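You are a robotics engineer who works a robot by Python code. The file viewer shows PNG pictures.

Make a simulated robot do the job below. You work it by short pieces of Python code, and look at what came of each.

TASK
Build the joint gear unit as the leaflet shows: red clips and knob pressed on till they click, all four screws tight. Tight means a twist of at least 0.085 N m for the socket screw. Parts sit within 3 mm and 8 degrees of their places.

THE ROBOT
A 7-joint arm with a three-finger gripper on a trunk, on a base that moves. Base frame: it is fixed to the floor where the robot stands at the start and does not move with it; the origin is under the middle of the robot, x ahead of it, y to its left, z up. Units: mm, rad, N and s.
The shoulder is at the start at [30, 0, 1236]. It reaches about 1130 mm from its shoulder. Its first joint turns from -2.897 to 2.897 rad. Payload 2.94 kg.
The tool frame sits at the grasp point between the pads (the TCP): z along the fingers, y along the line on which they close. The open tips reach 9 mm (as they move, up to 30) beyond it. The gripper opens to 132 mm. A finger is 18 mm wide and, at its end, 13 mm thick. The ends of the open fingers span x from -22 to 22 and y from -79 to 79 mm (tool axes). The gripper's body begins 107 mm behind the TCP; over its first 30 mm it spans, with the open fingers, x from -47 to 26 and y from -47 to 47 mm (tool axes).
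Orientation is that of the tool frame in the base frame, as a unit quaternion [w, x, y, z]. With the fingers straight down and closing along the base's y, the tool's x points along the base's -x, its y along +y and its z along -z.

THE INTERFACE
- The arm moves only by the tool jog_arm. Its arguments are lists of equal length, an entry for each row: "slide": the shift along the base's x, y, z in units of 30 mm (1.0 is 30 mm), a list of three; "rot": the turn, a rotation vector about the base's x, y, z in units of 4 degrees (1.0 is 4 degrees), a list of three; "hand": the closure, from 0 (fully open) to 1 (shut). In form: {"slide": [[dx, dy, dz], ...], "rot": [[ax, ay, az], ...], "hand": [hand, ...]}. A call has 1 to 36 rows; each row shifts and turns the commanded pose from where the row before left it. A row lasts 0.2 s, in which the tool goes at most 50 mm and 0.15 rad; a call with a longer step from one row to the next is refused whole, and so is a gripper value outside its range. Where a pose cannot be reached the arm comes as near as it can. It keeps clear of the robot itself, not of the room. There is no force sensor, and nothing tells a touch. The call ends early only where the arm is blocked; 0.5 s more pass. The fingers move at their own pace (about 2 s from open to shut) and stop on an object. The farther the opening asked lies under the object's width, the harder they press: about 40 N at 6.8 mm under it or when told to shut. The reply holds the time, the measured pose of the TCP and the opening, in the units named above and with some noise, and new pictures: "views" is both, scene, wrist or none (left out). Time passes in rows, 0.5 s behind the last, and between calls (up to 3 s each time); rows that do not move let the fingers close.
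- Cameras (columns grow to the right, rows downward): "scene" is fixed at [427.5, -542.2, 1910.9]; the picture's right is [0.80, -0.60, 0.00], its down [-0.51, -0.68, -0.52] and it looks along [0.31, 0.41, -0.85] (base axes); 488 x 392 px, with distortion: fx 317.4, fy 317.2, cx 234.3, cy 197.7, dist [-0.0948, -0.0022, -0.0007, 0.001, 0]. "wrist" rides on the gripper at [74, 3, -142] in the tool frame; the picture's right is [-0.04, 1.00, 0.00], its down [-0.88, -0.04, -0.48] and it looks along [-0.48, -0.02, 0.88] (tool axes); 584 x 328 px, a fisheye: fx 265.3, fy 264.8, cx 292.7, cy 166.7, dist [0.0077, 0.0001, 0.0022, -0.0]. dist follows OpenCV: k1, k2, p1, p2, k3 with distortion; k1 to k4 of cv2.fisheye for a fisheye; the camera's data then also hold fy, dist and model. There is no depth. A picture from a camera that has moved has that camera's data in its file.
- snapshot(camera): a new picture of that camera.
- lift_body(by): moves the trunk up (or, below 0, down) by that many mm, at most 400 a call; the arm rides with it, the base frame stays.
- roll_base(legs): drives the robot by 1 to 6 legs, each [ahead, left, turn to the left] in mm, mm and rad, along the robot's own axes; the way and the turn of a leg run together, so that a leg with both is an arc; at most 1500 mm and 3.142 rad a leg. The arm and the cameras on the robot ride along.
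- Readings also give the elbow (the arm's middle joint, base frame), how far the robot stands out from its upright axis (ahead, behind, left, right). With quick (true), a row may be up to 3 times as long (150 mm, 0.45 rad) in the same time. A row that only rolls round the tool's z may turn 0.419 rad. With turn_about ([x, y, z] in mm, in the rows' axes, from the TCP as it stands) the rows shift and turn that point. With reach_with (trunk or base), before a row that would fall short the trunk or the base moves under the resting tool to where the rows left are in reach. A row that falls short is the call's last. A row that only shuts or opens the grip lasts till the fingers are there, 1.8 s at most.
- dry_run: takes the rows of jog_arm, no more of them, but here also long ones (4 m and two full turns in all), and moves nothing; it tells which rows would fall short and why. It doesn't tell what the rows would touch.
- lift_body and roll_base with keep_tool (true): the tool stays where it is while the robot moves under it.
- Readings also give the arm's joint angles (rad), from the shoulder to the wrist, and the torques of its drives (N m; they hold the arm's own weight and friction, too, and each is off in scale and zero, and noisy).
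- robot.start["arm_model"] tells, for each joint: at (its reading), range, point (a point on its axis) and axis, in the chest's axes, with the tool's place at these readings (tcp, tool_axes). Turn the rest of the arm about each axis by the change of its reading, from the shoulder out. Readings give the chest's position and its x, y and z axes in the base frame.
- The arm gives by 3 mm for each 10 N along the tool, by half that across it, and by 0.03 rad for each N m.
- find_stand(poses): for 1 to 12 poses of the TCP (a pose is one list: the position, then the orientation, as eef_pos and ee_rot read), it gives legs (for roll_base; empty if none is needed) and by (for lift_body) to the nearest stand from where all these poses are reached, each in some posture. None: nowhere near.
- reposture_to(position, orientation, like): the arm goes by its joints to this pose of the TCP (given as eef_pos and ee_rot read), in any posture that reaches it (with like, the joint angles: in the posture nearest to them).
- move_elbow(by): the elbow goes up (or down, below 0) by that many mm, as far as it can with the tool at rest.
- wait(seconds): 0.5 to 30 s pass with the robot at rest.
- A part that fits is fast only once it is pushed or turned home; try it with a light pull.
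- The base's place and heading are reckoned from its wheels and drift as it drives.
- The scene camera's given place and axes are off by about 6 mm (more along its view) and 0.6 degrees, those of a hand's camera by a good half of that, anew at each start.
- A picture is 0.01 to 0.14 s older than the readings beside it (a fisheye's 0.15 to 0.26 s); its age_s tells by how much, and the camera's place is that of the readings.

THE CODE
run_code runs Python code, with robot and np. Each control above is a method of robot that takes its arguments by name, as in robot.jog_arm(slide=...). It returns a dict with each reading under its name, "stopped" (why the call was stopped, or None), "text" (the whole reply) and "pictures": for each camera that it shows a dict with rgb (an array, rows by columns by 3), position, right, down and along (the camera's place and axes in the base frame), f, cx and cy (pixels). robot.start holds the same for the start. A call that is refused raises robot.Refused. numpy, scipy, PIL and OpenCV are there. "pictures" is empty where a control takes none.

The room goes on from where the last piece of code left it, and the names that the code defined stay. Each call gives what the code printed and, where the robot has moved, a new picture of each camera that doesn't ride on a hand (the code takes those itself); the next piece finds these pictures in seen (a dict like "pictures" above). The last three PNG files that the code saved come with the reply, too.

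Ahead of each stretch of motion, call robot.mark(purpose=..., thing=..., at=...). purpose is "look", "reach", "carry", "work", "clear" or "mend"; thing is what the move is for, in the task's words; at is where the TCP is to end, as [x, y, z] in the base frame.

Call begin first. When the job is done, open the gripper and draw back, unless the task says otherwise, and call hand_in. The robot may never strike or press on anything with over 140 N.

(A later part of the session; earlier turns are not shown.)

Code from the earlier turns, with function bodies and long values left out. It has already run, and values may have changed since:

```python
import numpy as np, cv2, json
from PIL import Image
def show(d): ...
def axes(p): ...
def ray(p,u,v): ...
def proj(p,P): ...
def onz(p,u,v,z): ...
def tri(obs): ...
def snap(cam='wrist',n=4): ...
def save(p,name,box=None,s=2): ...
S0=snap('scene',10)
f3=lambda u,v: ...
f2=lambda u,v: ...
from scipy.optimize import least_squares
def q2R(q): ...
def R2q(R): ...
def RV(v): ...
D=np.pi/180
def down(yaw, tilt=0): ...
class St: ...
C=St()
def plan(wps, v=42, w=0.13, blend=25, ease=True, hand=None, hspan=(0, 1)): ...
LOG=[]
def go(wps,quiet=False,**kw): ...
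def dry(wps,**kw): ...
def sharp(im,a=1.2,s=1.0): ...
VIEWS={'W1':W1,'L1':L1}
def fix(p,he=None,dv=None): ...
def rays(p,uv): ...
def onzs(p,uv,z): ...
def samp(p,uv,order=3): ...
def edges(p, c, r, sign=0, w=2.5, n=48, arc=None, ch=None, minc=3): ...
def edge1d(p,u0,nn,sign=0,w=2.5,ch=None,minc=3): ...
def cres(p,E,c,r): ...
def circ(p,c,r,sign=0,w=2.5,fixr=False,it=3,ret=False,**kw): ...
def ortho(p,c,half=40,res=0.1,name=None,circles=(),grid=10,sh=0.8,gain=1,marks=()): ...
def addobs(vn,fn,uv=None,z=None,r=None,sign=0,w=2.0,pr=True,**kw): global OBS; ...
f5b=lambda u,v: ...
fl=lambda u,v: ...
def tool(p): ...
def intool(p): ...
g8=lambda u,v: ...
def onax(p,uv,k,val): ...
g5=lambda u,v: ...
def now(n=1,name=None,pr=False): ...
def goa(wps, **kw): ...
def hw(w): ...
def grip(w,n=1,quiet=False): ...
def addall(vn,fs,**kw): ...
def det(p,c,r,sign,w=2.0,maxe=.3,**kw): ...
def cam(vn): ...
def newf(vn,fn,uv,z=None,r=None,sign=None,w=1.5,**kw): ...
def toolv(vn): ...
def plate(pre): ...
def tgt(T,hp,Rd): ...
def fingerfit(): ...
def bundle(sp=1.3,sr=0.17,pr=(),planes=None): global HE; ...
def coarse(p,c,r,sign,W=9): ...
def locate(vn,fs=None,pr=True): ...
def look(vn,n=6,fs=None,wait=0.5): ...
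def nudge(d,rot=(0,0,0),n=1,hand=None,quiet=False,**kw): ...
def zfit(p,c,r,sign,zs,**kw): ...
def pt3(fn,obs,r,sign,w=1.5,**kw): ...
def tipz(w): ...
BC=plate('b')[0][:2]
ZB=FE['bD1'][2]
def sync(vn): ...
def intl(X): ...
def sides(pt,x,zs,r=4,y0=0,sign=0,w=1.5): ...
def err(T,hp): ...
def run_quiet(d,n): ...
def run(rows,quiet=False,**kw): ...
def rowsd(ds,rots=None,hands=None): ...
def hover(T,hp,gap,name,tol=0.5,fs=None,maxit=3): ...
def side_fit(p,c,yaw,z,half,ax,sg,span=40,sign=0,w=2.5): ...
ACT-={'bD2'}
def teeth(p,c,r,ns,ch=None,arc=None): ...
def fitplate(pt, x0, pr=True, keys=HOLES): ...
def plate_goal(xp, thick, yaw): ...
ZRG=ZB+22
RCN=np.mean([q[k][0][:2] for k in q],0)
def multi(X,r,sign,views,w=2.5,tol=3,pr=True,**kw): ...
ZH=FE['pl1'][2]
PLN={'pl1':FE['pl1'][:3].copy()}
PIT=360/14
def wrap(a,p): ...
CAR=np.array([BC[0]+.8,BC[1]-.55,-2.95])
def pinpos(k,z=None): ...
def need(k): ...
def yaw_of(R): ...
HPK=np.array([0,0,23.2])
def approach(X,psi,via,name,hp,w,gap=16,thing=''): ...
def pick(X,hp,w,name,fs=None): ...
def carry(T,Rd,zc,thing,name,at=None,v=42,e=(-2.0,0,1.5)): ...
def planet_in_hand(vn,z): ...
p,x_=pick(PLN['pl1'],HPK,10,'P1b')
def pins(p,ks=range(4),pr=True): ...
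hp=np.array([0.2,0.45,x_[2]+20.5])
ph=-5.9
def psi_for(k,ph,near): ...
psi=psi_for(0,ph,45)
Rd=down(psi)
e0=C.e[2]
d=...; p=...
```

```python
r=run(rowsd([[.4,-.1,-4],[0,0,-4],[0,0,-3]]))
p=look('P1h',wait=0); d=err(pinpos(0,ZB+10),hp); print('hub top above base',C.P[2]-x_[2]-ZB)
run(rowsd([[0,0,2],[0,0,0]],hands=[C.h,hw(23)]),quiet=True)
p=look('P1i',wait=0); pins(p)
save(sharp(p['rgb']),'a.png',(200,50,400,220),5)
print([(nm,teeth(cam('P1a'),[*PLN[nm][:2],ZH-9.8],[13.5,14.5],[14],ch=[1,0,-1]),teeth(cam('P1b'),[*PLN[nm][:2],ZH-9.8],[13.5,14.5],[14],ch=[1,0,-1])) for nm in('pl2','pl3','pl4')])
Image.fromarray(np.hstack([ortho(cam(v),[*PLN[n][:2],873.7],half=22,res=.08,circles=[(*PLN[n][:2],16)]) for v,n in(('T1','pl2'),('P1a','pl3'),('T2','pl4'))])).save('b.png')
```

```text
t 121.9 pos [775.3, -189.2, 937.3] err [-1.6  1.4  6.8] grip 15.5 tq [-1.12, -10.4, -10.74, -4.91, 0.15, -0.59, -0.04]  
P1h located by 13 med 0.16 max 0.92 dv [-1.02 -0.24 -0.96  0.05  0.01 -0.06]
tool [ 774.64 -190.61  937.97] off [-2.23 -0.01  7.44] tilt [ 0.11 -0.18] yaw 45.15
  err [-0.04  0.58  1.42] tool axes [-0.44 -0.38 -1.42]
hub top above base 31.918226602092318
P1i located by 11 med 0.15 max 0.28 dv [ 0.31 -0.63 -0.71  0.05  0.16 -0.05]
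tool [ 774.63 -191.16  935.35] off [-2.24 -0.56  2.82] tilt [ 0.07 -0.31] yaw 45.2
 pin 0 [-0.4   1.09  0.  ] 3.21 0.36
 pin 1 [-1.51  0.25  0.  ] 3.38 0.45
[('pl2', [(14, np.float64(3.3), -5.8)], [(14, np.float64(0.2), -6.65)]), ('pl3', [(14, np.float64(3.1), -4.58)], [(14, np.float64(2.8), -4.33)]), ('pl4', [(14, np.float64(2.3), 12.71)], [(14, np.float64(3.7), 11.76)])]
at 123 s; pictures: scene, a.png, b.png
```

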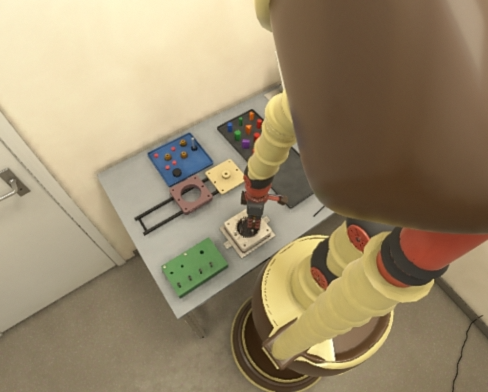

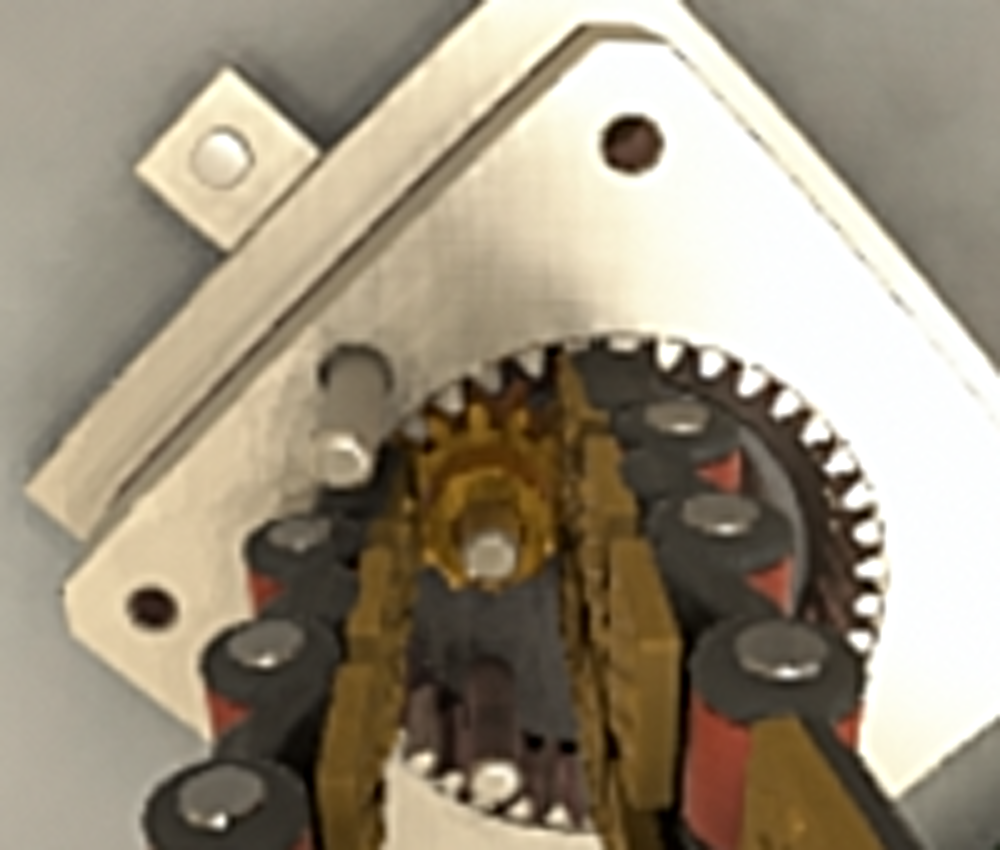

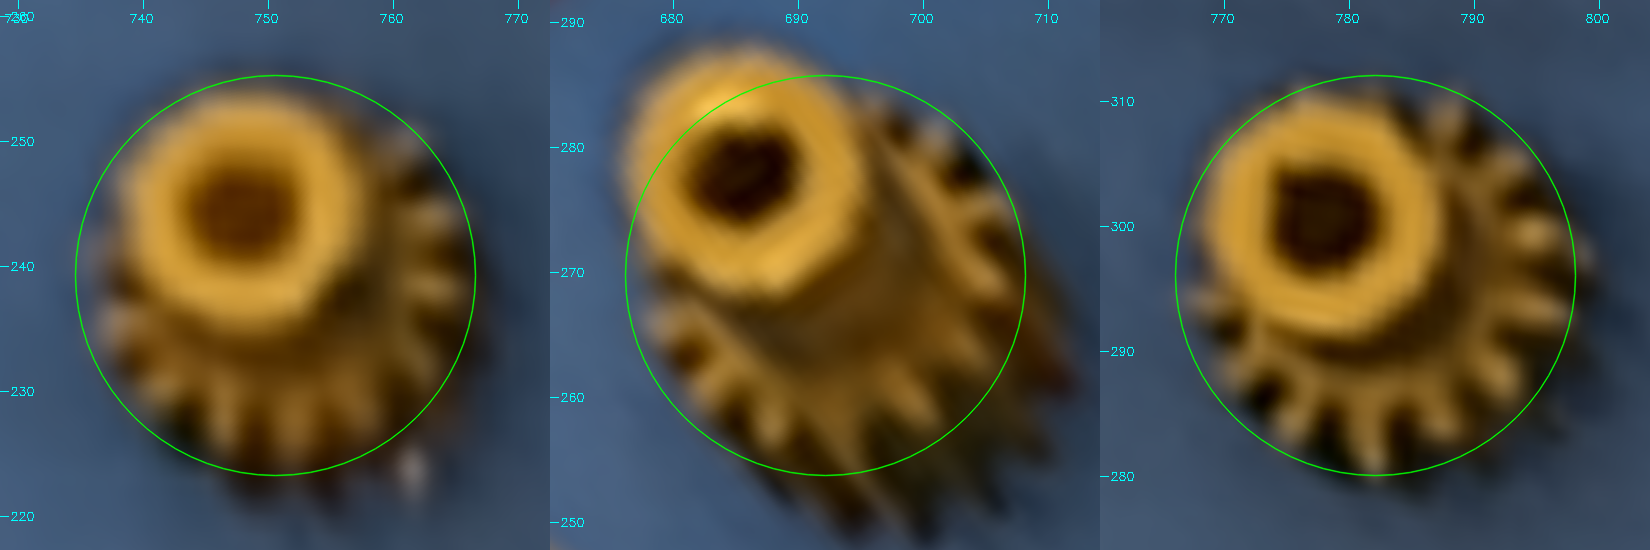

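```python
CAR[:]=[BC[0]-.1,BC[1]-.6,-0.6]; RPH=-2.2
def fetch_planet(nm,ph0,k,psi_place,tag):
    psi=psi_place-wrap(need(k)-ph0,PIT); print('pick yaw',round(psi,1))
    p=approach(PLN[nm],psi,[([C.P[0],C.P[1],990],C.Ra)],tag+'a',HPK,30,thing='planet gear')
    t=teeth(p,[*PLN[nm][:2],ZH-9.8],[13.5,14.5],[14],ch=[1,0,-1]); print('phase',t,circ(p,PLN[nm],4.5,1)); err(PLN[nm],HPK)
    ACT.discard(nm)
    p,x_=pick(PLN[nm],HPK,10,tag+'b'); ph=wrap(yaw_of(C.Ra)-90-t[0][2],PIT); print('expected phase in tool',round(ph,1))
    planet_in_hand(tag+'b',x_[2]); save(sharp(p['rgb']),'b.png',(240,90,360,210),5)
    assert 14.5<C.last['grip_width']<17
    hp=np.array([0.1,0.45,x_[2]+20.5]); Rd=down(psi_for(k,ph,psi_place))
    p=carry(tgt(pinpos(k)+[0,0,42],hp,Rd),Rd,1000,'planet gear',tag+'c',at=tgt(pinpos(k,ZB+10),hp,Rd))
    planet_in_hand(tag+'c',x_[2]); pins(p); save(sharp(p['rgb']),'a.png',(200,30,400,200),6)
    return p,x_,ph
p,x_,ph=fetch_planet('pl2',-6,1,45,'P2')
```

```text
pick yaw 44.8
t 126.3 pos [750.8, 241.7, 921.2] err [-1.2  2.4  0. ] grip 29.7 tq [-0.13, -39.49, -21.79, -11.75, -0.01, 0.03, -0.05]  
P2a located by 6 med 0.09 max 0.14 dv [-0.15 -0.15 -1.52 -0.03 -0.05  0.02]
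tool [750.3  240.18 921.45] off [-1.75  0.9   0.27] tilt [0.19 0.04] yaw 44.74
phase [(14, np.float64(9.4), -6.4)] (array([750.75592225, 239.42238395, 883.48277837]), np.float64(4.642862851329026), 0.45, 48)
  err [-0.17  0.91 14.77] tool axes [ -0.74  -0.57 -14.77]
t 129.0 pos [750.5, 238.9, 907.9] err [-1.7  0.5  1.5] grip 16.4 tq [-1.1, -37.72, -20.4, -10.46, 0.04, 0.36, -0.02]  
P2b located by 3 med 0.07 max 0.12 dv [ 1.12 -0.21 -0.79  0.06 -0.06  0.14]
tool [750.72 239.15 907.63] off [-1.49  0.78  1.22] tilt [-0.02  0.43] yaw 44.87
  in tool [-0.09  0.15 24.15]
expected phase in tool 12.7
bore [-0.33  1.04 24.15] 4.32 0.64 hub [-0.59  0.6  24.15] 9.05 0.52 teeth [(14, np.float64(4.6), 12.27)] [(14, np.float64(6.1), 10.94)]
t 132.3 pos [748.7, -163.9, 1008.0] err [-2.1  0.1  0.7] grip 16.4 tq [-0.08, -14.28, -14.69, -8.32, 0.08, 0.07, -0.03]  
P2c located by 22 med 0.17 max 0.82 dv [-2.04 -1.93 -1.09  0.13  0.05 -0.05]
tool [ 747.53 -165.   1008.58] off [-3.31 -1.04  1.31] tilt [ 0.31 -0.08] yaw 45.11
bore [-0.35  0.69 24.15] 4.44 0.33 hub [-0.1   0.06 24.15] 8.61 0.62 teeth [(14, np.float64(1.8), 11.66)] [(14, np.float64(1.6), 8.97)]
 pin 0 [-0.14 -0.52  0.  ] 3.06 0.16
 pin 1 [-0.08 -0.36  0.  ] 2.96 0.32
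 pin 2 [-0.21  0.3   0.  ] 3.39 0.21
 pin 3 [-0.51  0.15  0.  ] 3.3 0.21
at 133 s; pictures: scene, b.png, a.png
```

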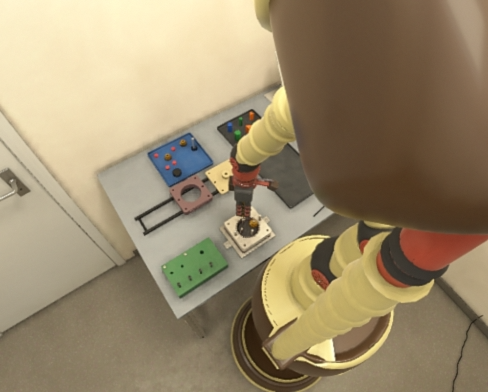

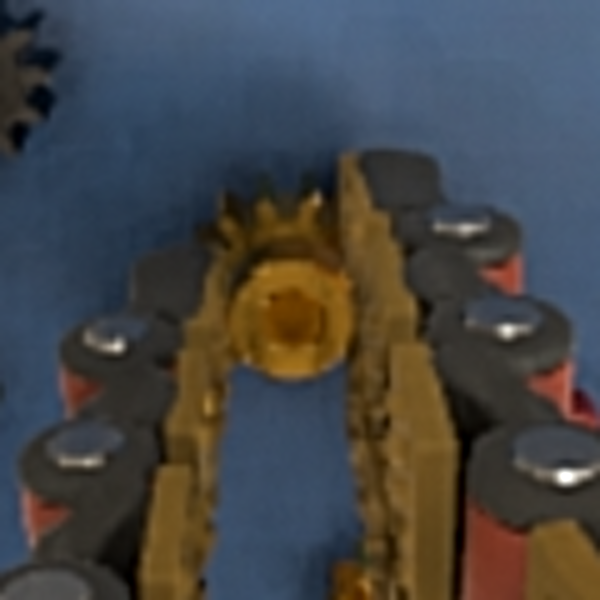

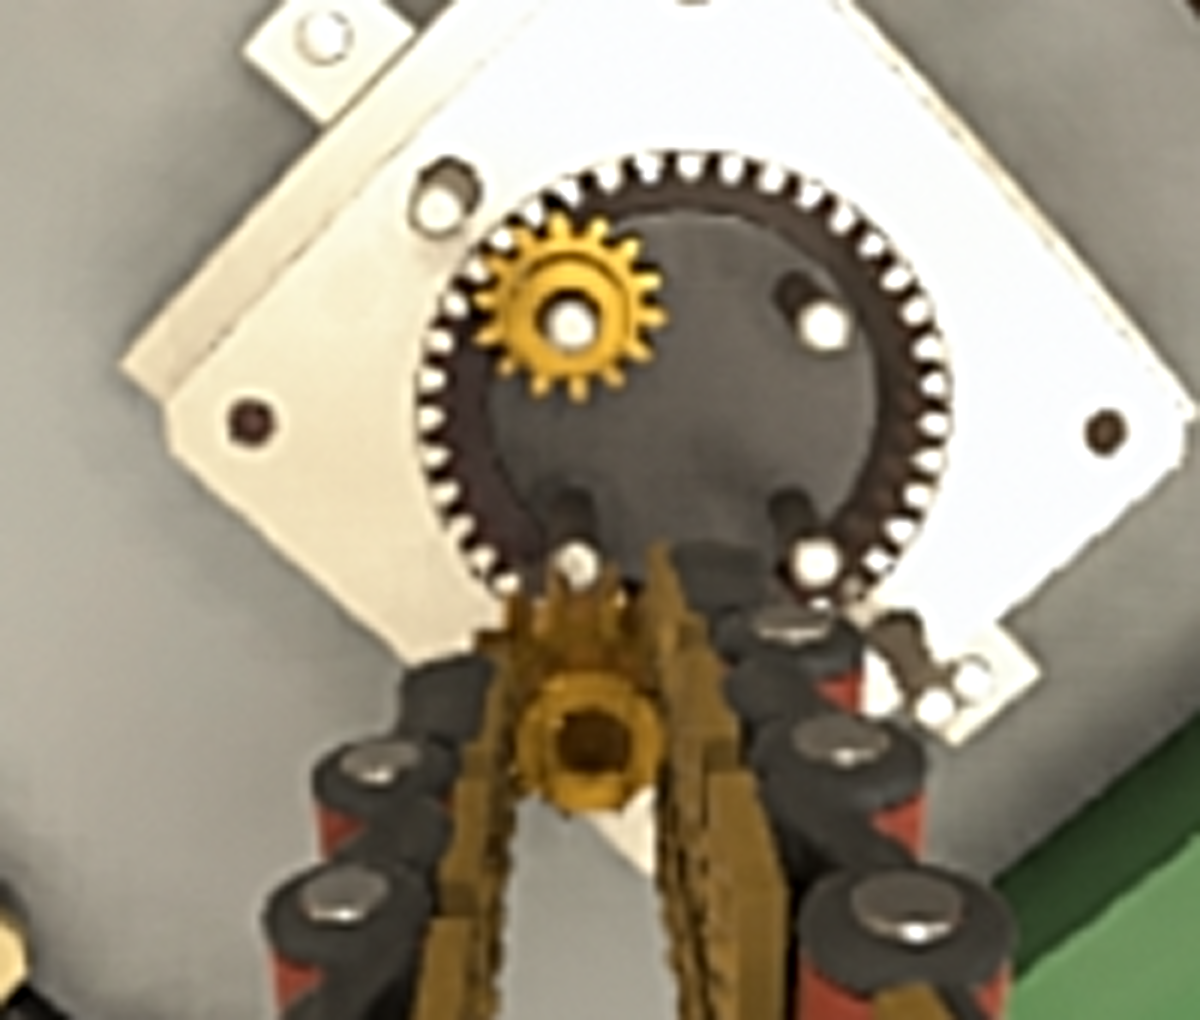

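```python
def fitcar(p,pr=False):
    o=pins(p,pr=pr)
    if len(o)<2: return
    def res(x): return np.r_[np.concatenate([x[:2]+26*np.array([np.cos((x[2]+90*k)*D),np.sin((x[2]+90*k)*D)])-o[k][:2] for k in o]),(x[:2]-CAR[:2])*.5]
    CAR[:]=least_squares(res,CAR).x; print('carrier',(CAR[:2]-BC).round(2),CAR[2].round(2))
def place_planet(k,hp,ph,psi0,tag):
    Rd=down(psi_for(k,ph,psi0))
    goa([(tgt(pinpos(k)+[0,0,2],hp,Rd),Rd)],v=22,quiet=True)
    p=look(tag+'d'); err(pinpos(k),hp)
    d=hover(pinpos(k),hp,1.2,tag+'e',tol=.9,maxit=2)
    robot.mark(purpose='work',thing='planet gear',at=list(tgt(pinpos(k,ZB+10),hp,Rd)))
    e0=C.last['eef_pos'][2]-C.p[2]
    r=run(rowsd([[-d[0]*.7,-d[1]*.7,-d[2]-.5],[0,0,-3],[0,0,-4.5]]))
    assert r['eef_pos'][2]-C.p[2]-e0<3.5,'stuck on pin'
    r=run(rowsd([[0,0,-7],[0,0,-4],[0,0,-4]]))
    assert r['eef_pos'][2]-C.p[2]-e0<3.5,'stuck on teeth'
    r=run(rowsd([[0,0,-5],[0,0,-4]]))
    p=look(tag+'h',wait=0); h=C.P[2]-(hp[2]-20.5)-ZB; print('hub top above base',round(h,2))
    save(sharp(p['rgb']),'a.png',(200,50,400,220),5)
    return h
fitcar(p)
print('planet 1 teeth z',[(z,)+teeth(p,[*pinpos(0)[:2],ZB+z],[13.5,14.5],[14],ch=[1,0,-1])[0][1:] for z in (18,20,21,22,24)],need(0))
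h=place_planet(1,np.array([-.2,.45,x_[2]+20.5]),12.3,45,'P2')
```

```text
carrier [-0.32 -0.7 ] -1.29
planet 1 teeth z [(18, np.float64(8.4), 10.55), (20, np.float64(10.5), 10.63), (21, np.float64(11.3), 10.66), (22, np.float64(11.9), 10.68), (24, np.float64(12.3), 10.72)] 10.243684690039625
P2d located by 19 med 0.17 max 1.12 dv [-0.31 -0.73  0.11  0.09 -0.03 -0.1 ]
tool [ 749.38 -164.45  969.21] off [-3.09 -1.21  1.74] tilt [-0.06  0.05] yaw 45.63
  err [ 0.18 -0.13  2.43] tool axes [ 0.22 -0.03 -2.43]
t 135.4 pos [752.0, -163.4, 958.1] err [-0.3 -0.3  1.1] grip 16.4 tq [-0.87, -16.72, -14.91, -6.25, -0.02, 0.09, -0.07]  
t 136.5 pos [751.1, -163.4, 943.6] err [-1.2 -0.3  1.6] grip 16.4 tq [-0.06, -15.63, -14.23, -6.36, 0.07, 0.02, -0.01]  
t 137.2 pos [751.0, -161.9, 936.6] err [-1.3  1.2  3.6] grip 16.4 tq [0.61, -14.39, -12.23, -5.3, -0.33, -0.28, 0.09]  
P2h located by 16 med 0.11 max 1.01 dv [-2.1  -1.37  0.27 -0.05 -0.14 -0.04]
tool [ 749.89 -163.84  937.72] off [-2.46 -0.69  4.69] tilt [-0.06 -0.09] yaw 45.61
hub top above base 31.75
at 137 s; pictures: scene, a.png
```

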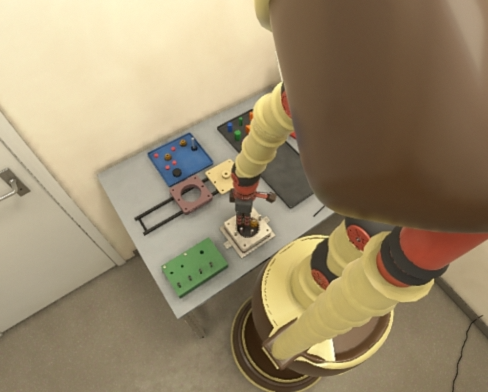

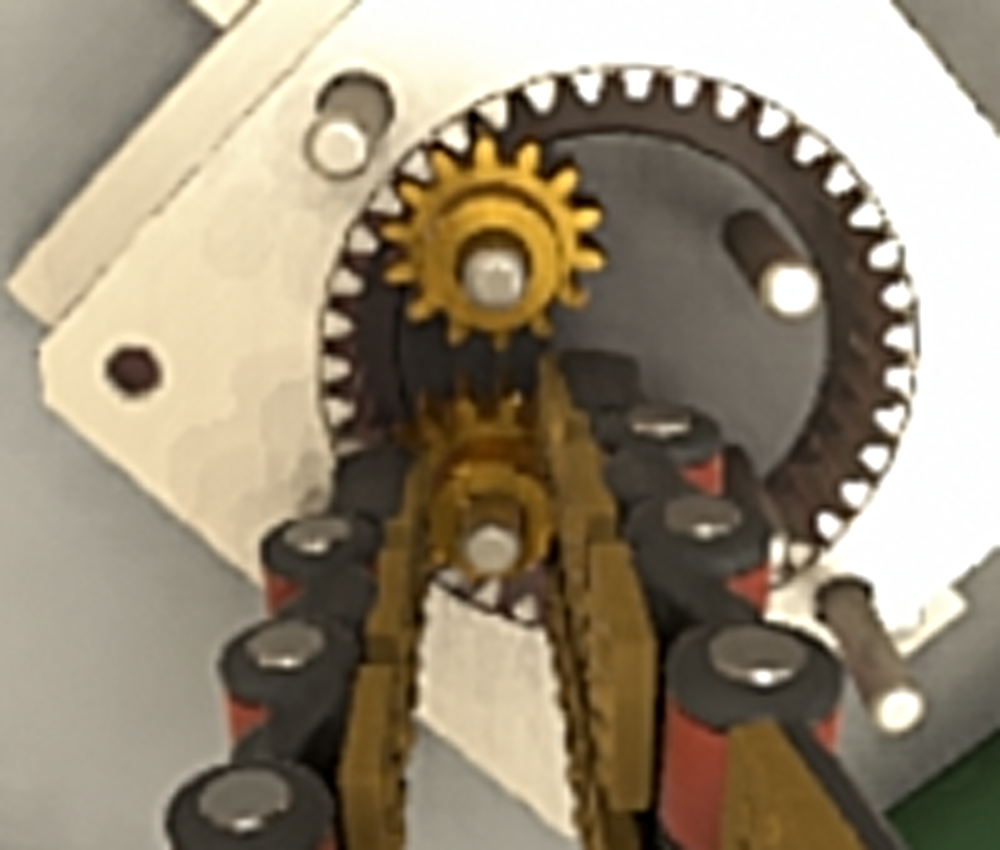

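```python
def release(up,w,thing):
    robot.mark(purpose='clear',thing=thing,at=[C.P[0],C.P[1],990])
    run(rowsd([[0,0,up],[0,0,0]],hands=[C.h,hw(w)]),quiet=True)
release(2.5,23,'planet gear')
p=look('P2i',wait=0); fitcar(p,True)
p,x_,ph=fetch_planet('pl3',-4.5,3,45,'P3')
```

```text
P2i located by 17 med 0.15 max 1.19 dv [-0.99 -1.28 -0.21 -0.06  0.   -0.15]
tool [ 749.4  -163.93  936.88] off [-2.94 -0.79  1.34] tilt [-0.07 -0.17] yaw 45.61
 pin 1 [0.52 0.71 0.  ] 3.24 0.44
 pin 3 [-0.4   0.34  0.  ] 3.15 0.23
carrier [-0.27 -0.23] -2.29
pick yaw 41.2
t 141.4 pos [692.4, 269.0, 921.9] err [-1.2 -0.8  0.5] grip 29.6 tq [-0.86, -40.66, -22.93, -13.2, -0.04, 0.18, -0.04]  
P3a located by 5 med 0.14 max 0.4 dv [-1.29 -0.05 -1.68 -0.24 -0.12  0.1 ]
tool [692.35 269.01 921.36] off [-1.29 -0.75 -0.  ] tilt [ 0.14 -0.33] yaw 41.48
phase [(14, np.float64(8.3), -4.64)] (array([692.00572422, 269.85010849, 883.66039356]), np.float64(4.6303658323441645), 0.19, 48)
  err [ 0.27 -0.89 14.5 ] tool axes [  0.93   0.42 -14.49]
t 144.0 pos [692.6, 270.6, 906.8] err [-0.8 -0.1 -0.1] grip 16.5 tq [-0.82, -40.51, -22.45, -12.81, -0.04, 0.15, 0.07]  
P3b located by 3 med 0.13 max 0.4 dv [ 0.31  0.68 -1.15 -0.03 -0.09  0.12]
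tool [692.46 269.93 906.44] off [-0.91 -0.72 -0.43] tilt [-0.25 -0.01] yaw 41.48
  in tool [-0.02  0.27 22.78]
expected phase in tool 7.6
bore [-0.35  0.97 22.78] 4.59 0.35 hub [-0.41  0.5  22.78] 8.83 0.52 teeth [(14, np.float64(4.0), 8.58)] [(14, np.float64(4.0), 6.95)]
t 147.7 pos [749.1, -216.5, 1006.2] err [-0.3 -0.9  0.3] grip 10.2 tq [-0.58, -11.08, -13.99, -8.04, -0.08, 0.01, -0.02]  
P3c located by 17 med 0.15 max 0.56 dv [-1.28 -2.08 -0.54  0.19 -0.2  -0.09]
tool [ 747.07 -217.13 1007.22] off [-2.3  -1.55  1.32] tilt [0.3  0.14] yaw 45.02
bore [ 1.43 -0.9  22.78] 5.17 0.69 hub [ 1.47 -0.59 22.78] 9.28 0.53 teeth [(14, np.float64(2.4), 6.94)] [(14, np.float64(4.6), 1.9)]
 pin 0 [ 0.38 -0.28  0.  ] 3.4 0.13
 pin 2 [-0.01 -0.02  0.  ] 3.36 0.15
 pin 3 [0.35 0.   0.  ] 3.54 0.18
at 148 s; pictures: scene, b.png, a.png
```

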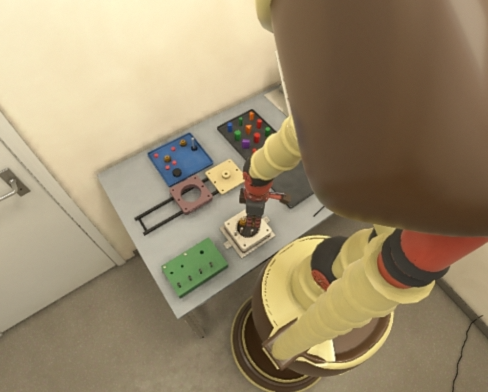

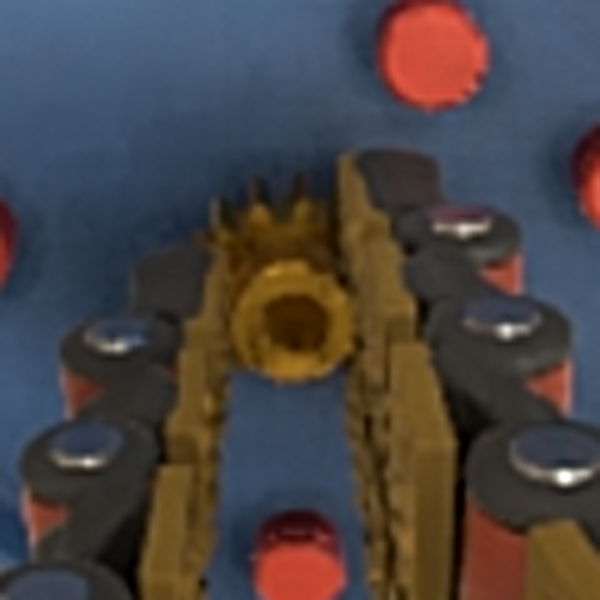

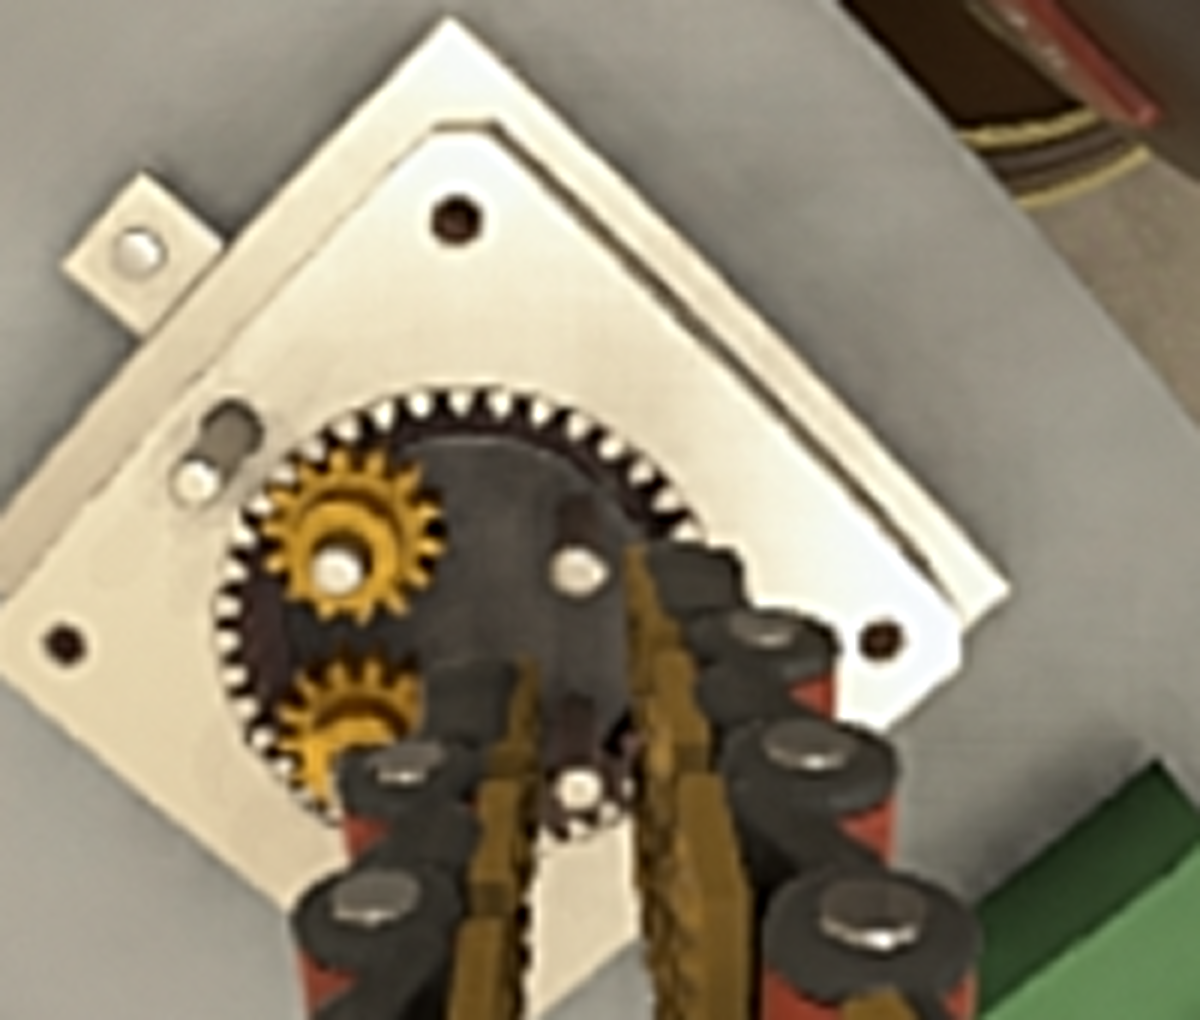

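```python
S2=snap('scene',10); save(sharp(S2['rgb']),'a.png',(130,115,300,300),7)
V=snap('wrist',12); save(sharp(V['rgb']),'b.png',None,3)
for l in LOG[-4:]: print(l[0].round(1),l[2]['grip_width'],l[2]['chest position'],l[2]['joint angles'])
```

```text
[ 752.3 -163.1  935.5] 22.4 [748.1, -530.5, 1238.9] [-0.009, -0.024, 0.813, 2.07, 0.016, 0.283, -0.819]
[693.6 269.8 921.4] 29.6 [747.4, -527.4, 1238.3] [-0.087, 0.935, 0.337, 0.906, 0.003, 0.96, -0.653]
[693.4 270.7 906.9] 16.5 [747.4, -527.2, 1238.2] [-0.086, 0.955, 0.342, 0.897, 0.009, 0.939, -0.658]
[ 749.4 -215.6 1005.9] 10.2 [747.3, -531.1, 1239.4] [-0.017, -0.274, 0.742, 2.25, -0.002, 0.421, -0.782]
at 148 s; pictures: a.png, b.png
```

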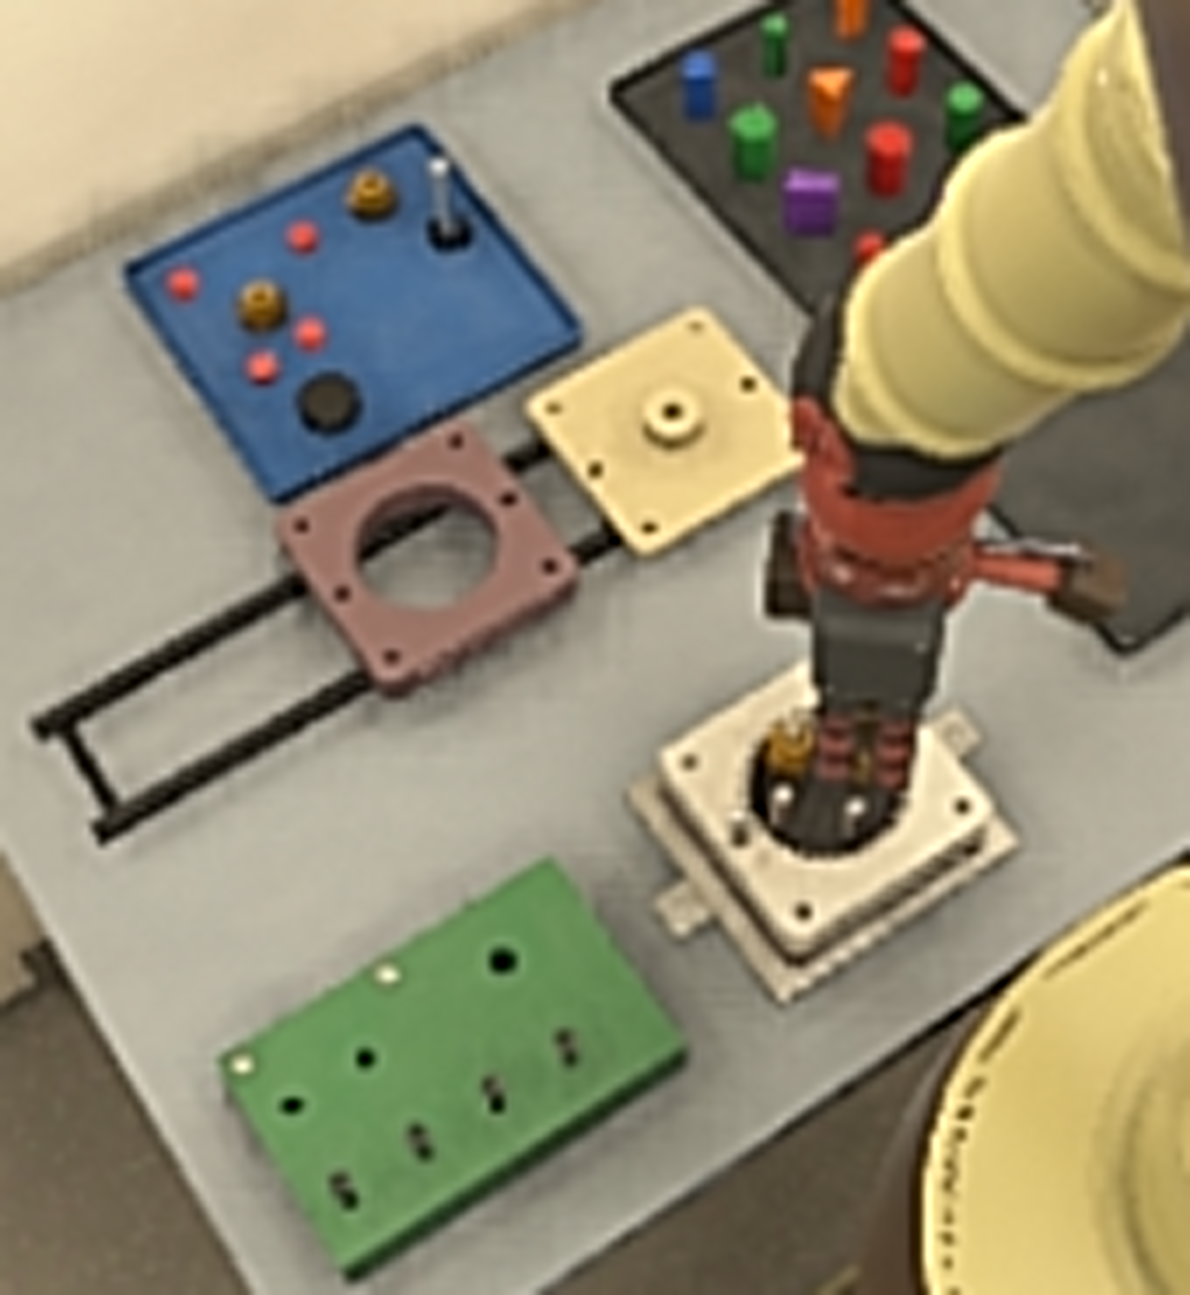

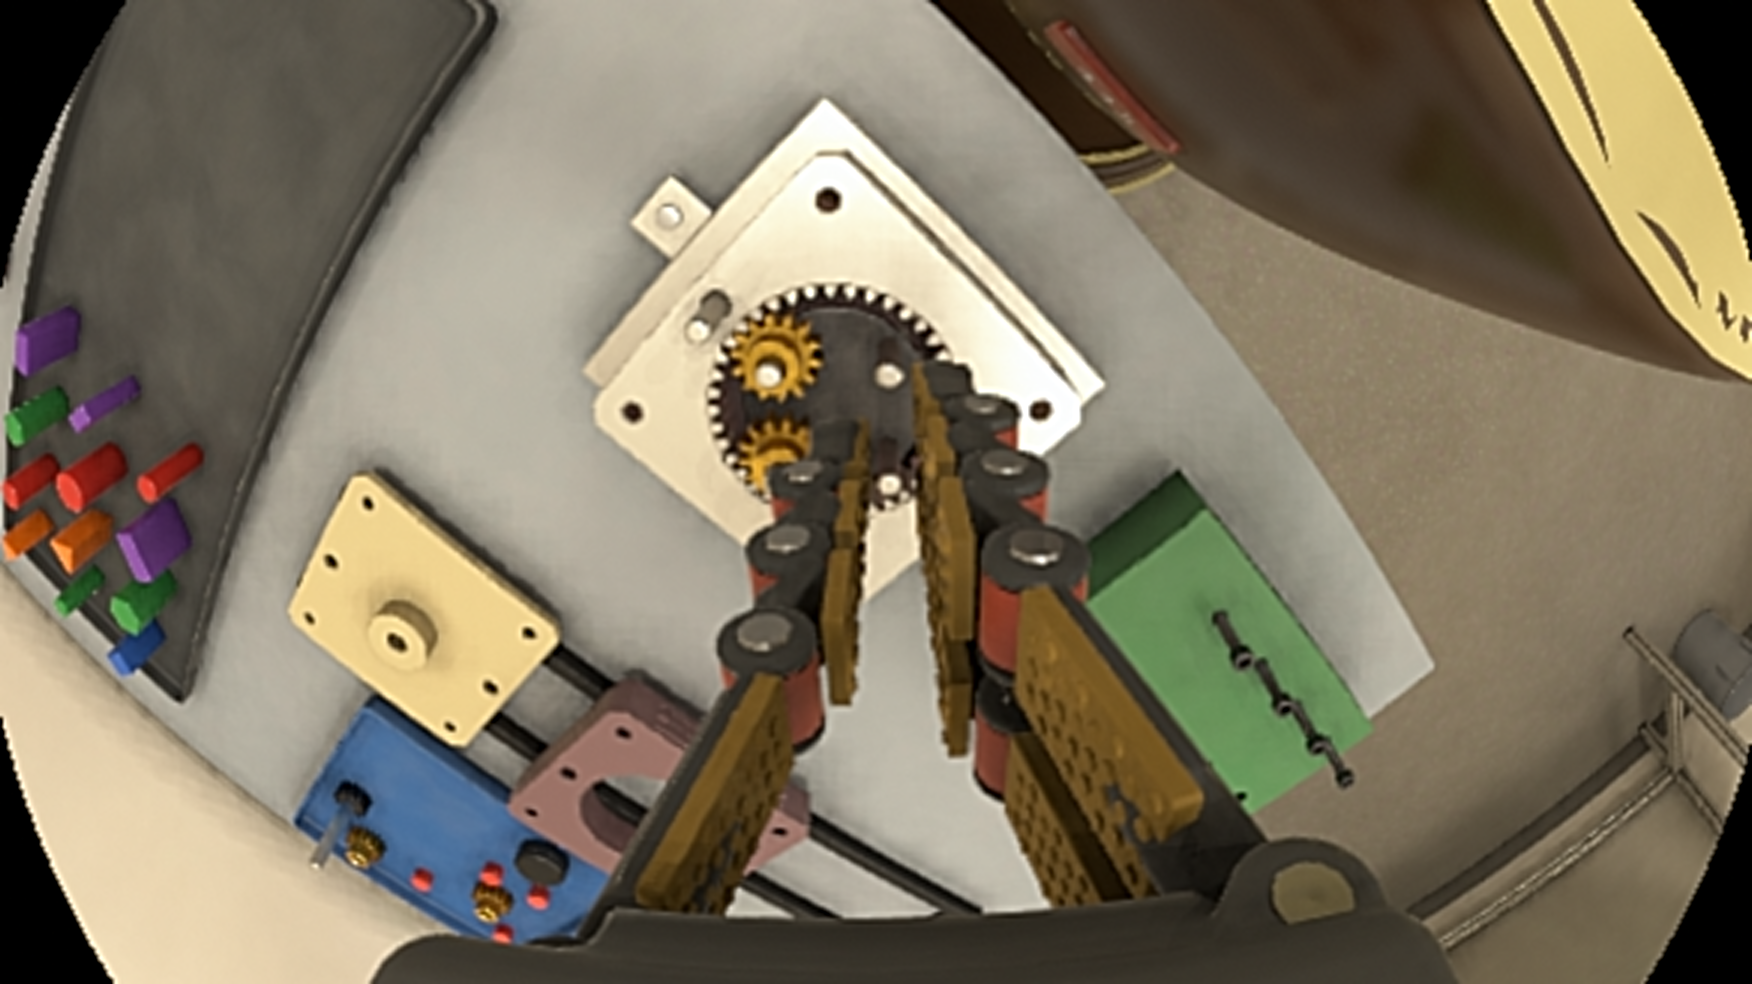

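```python
fitcar(cam('P3c'))
f7=lambda u,v,x0,y0:(x0+(u+.5)/7-.5,y0+(v+.5)/7-.5)
sh=onz(S2,*f7(260,298,130,115),ZH)-onz(S0,*f7(263,253,130,120),ZH); print(sh)
X=PLN['pl3']+sh; print(X,onz(cam('P3c'),*f3(486,909),ZH))
Rd=down(45); T=tgt(X,HPK,Rd)
robot.mark(purpose='mend',thing='planet gear',at=list(T))
C.e=np.array([-1.2,-.3,0.3])
goa([(T+[0,0,90],Rd),(T+[0,0,26],Rd)],v=42,blend=45,hand=hw(30))
p=look('P3d'); save(sharp(p['rgb']),'a.png',(200,50,400,220),5)
```

```text
carrier [-0.04 -0.32] -2.38
[-5.27755506 -5.45827727  0.        ]
[686.86422413 264.3048219  883.66039356] [688.95795513 255.17892526 883.62697164]
t 152.3 pos [686.5, 265.1, 933.9] err [-1.6  0.5  1.3] grip 30.4 tq [-0.47, -41.08, -22.39, -12.5, 0.04, -0.01, 0.02]  
P3d located by 4 med 0.07 max 0.22 dv [ 0.05 -0.27 -0.6  -0.2   0.04  0.09]
tool [686.67 264.64 932.34] off [-1.39  0.04 -0.22] tilt [-0.09 -0.57] yaw 45.18
at 153 s; pictures: scene, a.png
```

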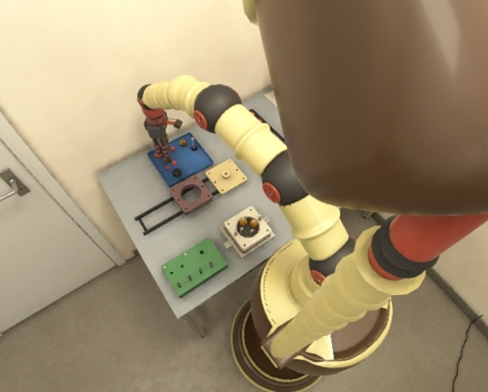

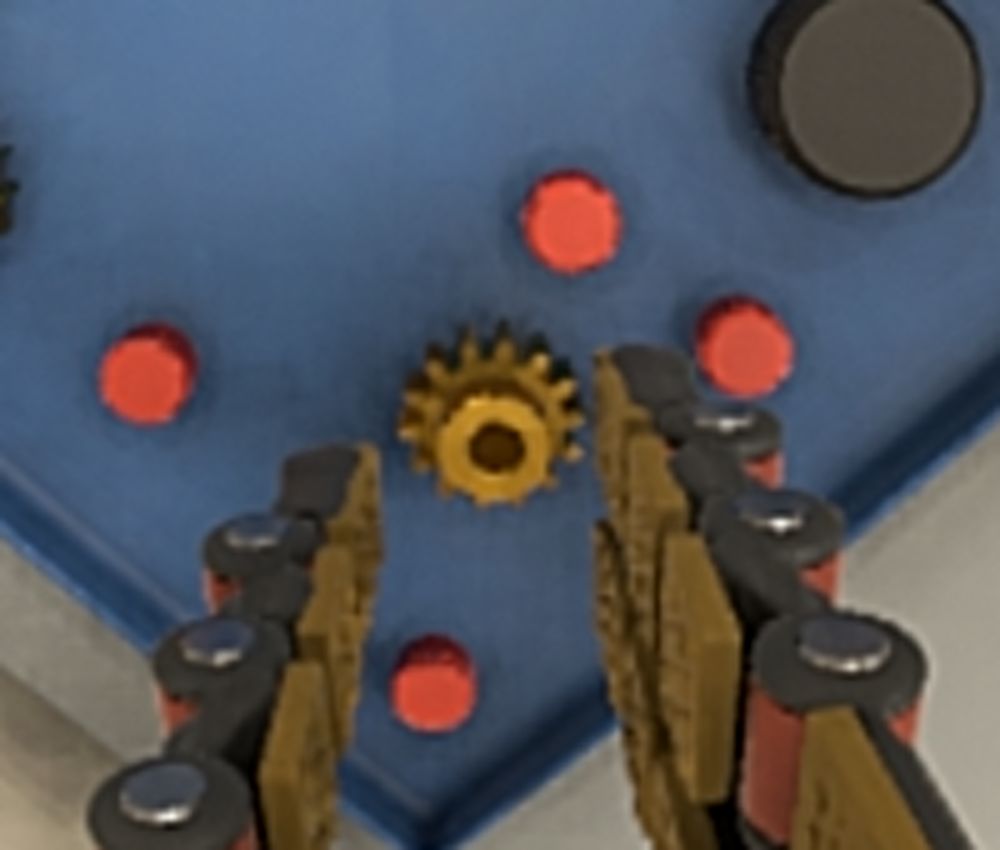

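```python
f5=lambda u,v,x0,y0:(x0+(u+.5)/5-.5,y0+(v+.5)/5-.5)
c_=circ(p,onz(p,*f5(497,447,200,50),ZH),4.5,1); print(c_); PLN['pl3']=c_[0]
t=teeth(p,[*c_[0][:2],ZH-9.8],[13.5,14.5],[14],ch=[1,0,-1]); print(t)
CL={}
for nm,uv in (('cl1',(573,223)),('cl2',(746,350)),('cl3',(146,378)),('cl4',(433,689))):
    CL[nm]=multi(onz(p,*f5(*uv,200,50),872.5),7,-1,['P3d','P3a','P2a','P1a','T1','T2','G1'],ch=[1,0,0],maxe=.5,w=2)
psi=45-wrap(need(3)-t[0][2],PIT); print('pick yaw',psi)
d=C.P+C.Ra@HPK-PLN['pl3']; dy=psi-yaw_of(C.Ra)
robot.mark(purpose='mend',thing='planet gear',at=list(tgt(PLN['pl3'],HPK,down(psi))))
run(rowsd([[-d[0],-d[1],-d[2]*.5],[0,0,-d[2]*.35],[0,0,-d[2]*.15+.5],[0,0,0]],rots=[[.4,0,dy*.7],[0,0,dy*.3],[0,0,0],[0,0,0]],hands=[C.h]*3+[1]))
p=look('P3e',wait=0); x_=intl(PLN['pl3']); print(x_); ph=wrap(yaw_of(C.Ra)-90-t[0][2],PIT); print(ph); planet_in_hand('P3e',x_[2])
run(rowsd([[0,0,2],[0,0,5],[0,0,8]]))
p=look('P3f',wait=0); planet_in_hand('P3f',x_[2])
Image.fromarray(np.hstack([np.clip(cv2.resize(sharp(VIEWS[v]['rgb'])[100:200,250:350],None,fx=8,fy=8,interpolation=cv2.INTER_CUBIC),0,255).astype(np.uint8) for v in('P3e','P3f')])).save('a.png')
```

```text
(array([685.57126173, 263.07891635, 883.62697164]), np.float64(4.372439349657574), 0.15, 48)
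[(14, np.float64(9.7), -4.11)]
[699.58 230.48 873.45] ['P3d', 'P3a', 'P1a', 'T2', 'G1'] [0.32 0.52 0.2  0.35 0.15]
[664.12 226.22 873.33] ['P3d', 'T2', 'G1'] [0.18 0.28 0.26]
[733.26 295.8  873.19] ['P3d', 'P3a', 'T1', 'T2', 'G1'] [0.28 0.48 0.3  0.46 0.17]
[657.58 309.07 872.66] ['P3d', 'P3a', 'P2a', 'P1a'] [0.2  0.36 0.18 0.26]
pick yaw 42.36902830142152
t 154.9 pos [685.8, 264.6, 908.3] err [-1.2  1.3  0.8] grip 16.5 tq [-1.14, -39.93, -23.05, -12.75, 0.05, 0.16, 0.0]  
P3e located by 3 med 0.1 max 0.15 dv [ 0.15 -0.83 -1.36  0.14 -0.07  0.11]
tool [685.52 262.1  908.1 ] off [-1.48 -1.17  0.56] tilt [ 0.02 -0.02] yaw 42.33
[-0.70064186 -0.69464225 24.47759937]
7.869765103037011
bore [-0.85  0.81 24.48] 4.39 0.3 hub [-0.93  0.44 24.48] 9.08 0.57 teeth [(14, np.float64(5.5), 9.03)] [(14, np.float64(4.2), 7.97)]
t 156.7 pos [684.6, 262.9, 923.4] err [-2.4 -0.4  0.9] grip 16.5 tq [-0.64, -40.88, -22.81, -12.9, -0.01, 0.01, 0.02]  
P3f located by 3 med 0.14 max 0.21 dv [ 0.73 -0.75 -0.04 -0.01 -0.1   0.06]
tool [685.32 262.4  922.59] off [-1.68 -0.87  0.05] tilt [ 0.01 -0.15] yaw 42.38
bore [-0.93  0.93 24.48] 4.35 0.28 hub [-1.29  0.33 24.48] 8.89 0.6 teeth [(14, np.float64(4.1), 9.06)] [(14, np.float64(3.1), 7.71)]
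at 157 s; pictures: scene, a.png
```

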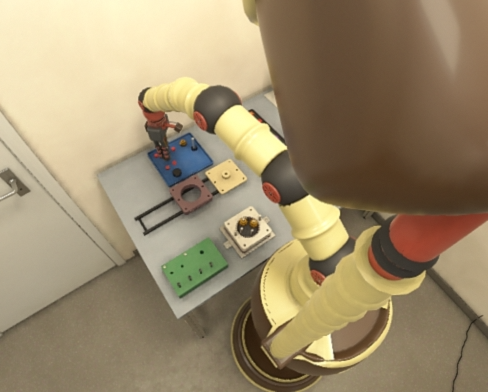

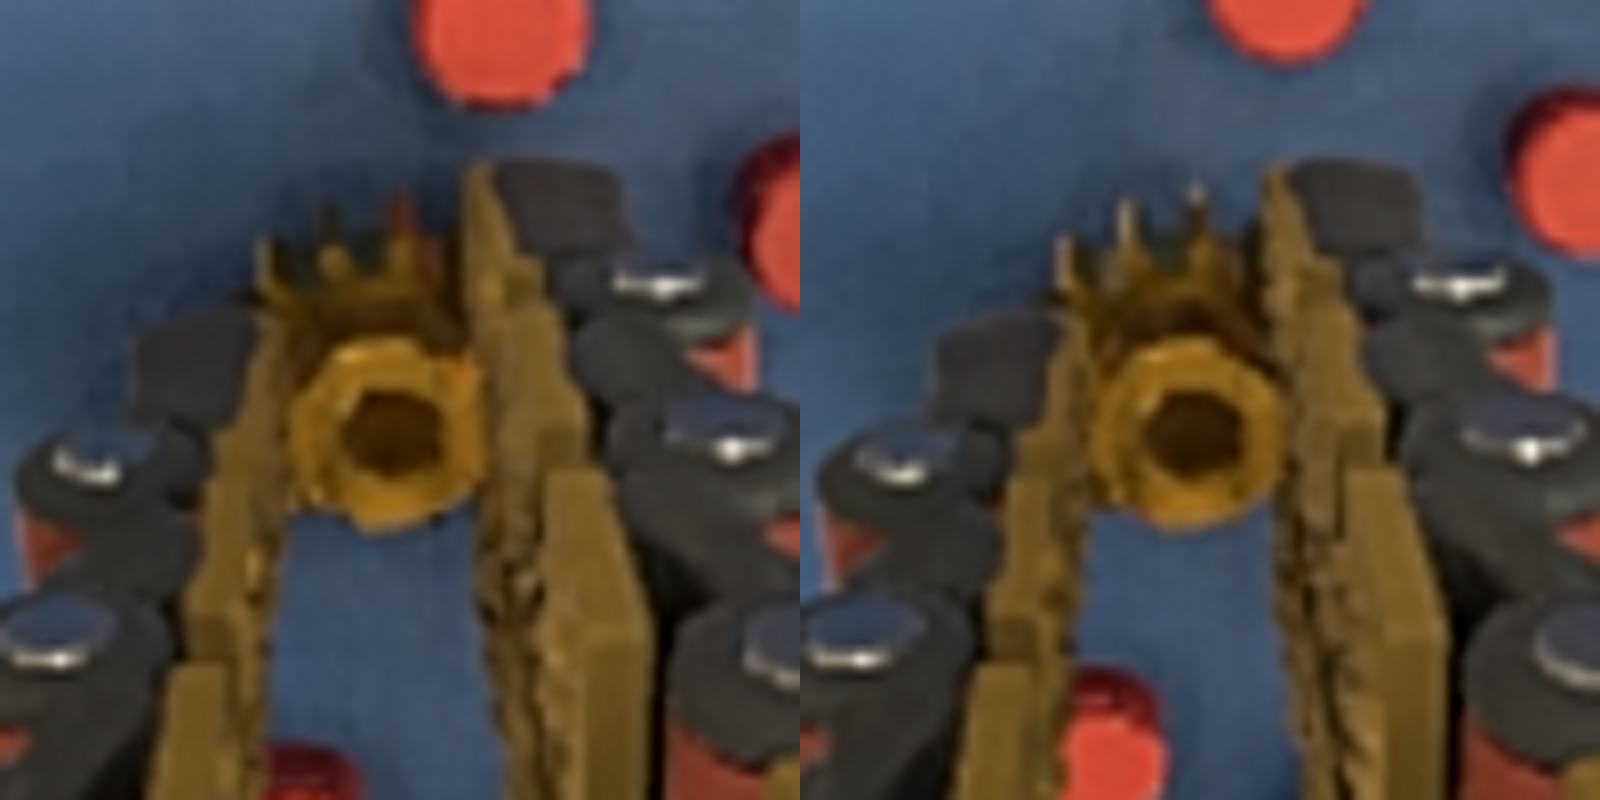

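```python
ph=8.3; hp=np.array([-.7,0.55,x_[2]+20.5]); Rd=down(psi_for(3,ph,45))
p=carry(tgt(pinpos(3)+[0,0,16],hp,Rd),Rd,990,'planet gear','P3g',at=tgt(pinpos(3,ZB+10),hp,Rd),v=32)
planet_in_hand('P3g',x_[2]); fitcar(p,True); save(sharp(p['rgb']),'a.png',(200,30,400,200),6)
```

```text
t 161.8 pos [748.4, -215.4, 982.2] err [-1.8  0.8  0.6] grip 16.5 tq [-0.81, -11.85, -13.78, -6.68, -0.01, 0.02, -0.06]  
P3g located by 17 med 0.12 max 0.63 dv [-1.2  -0.61  0.15  0.04 -0.09 -0.08]
tool [ 747.21 -216.65  982.18] off [-2.99 -0.5   0.57] tilt [-0.11  0.35] yaw 45.24
bore [-1.22  0.92 24.48] 4.58 0.4 hub [-1.28  0.08 24.48] 8.91 0.56 teeth [(14, np.float64(2.2), 9.42)] [(14, np.float64(2.3), -8.37)]
 pin 0 [-0.11 -0.2   0.  ] 3.11 0.3
 pin 2 [-0.06  0.23  0.  ] 3.22 0.24
carrier [-0.11 -0.31] -2.86
at 162 s; pictures: scene, a.png
```

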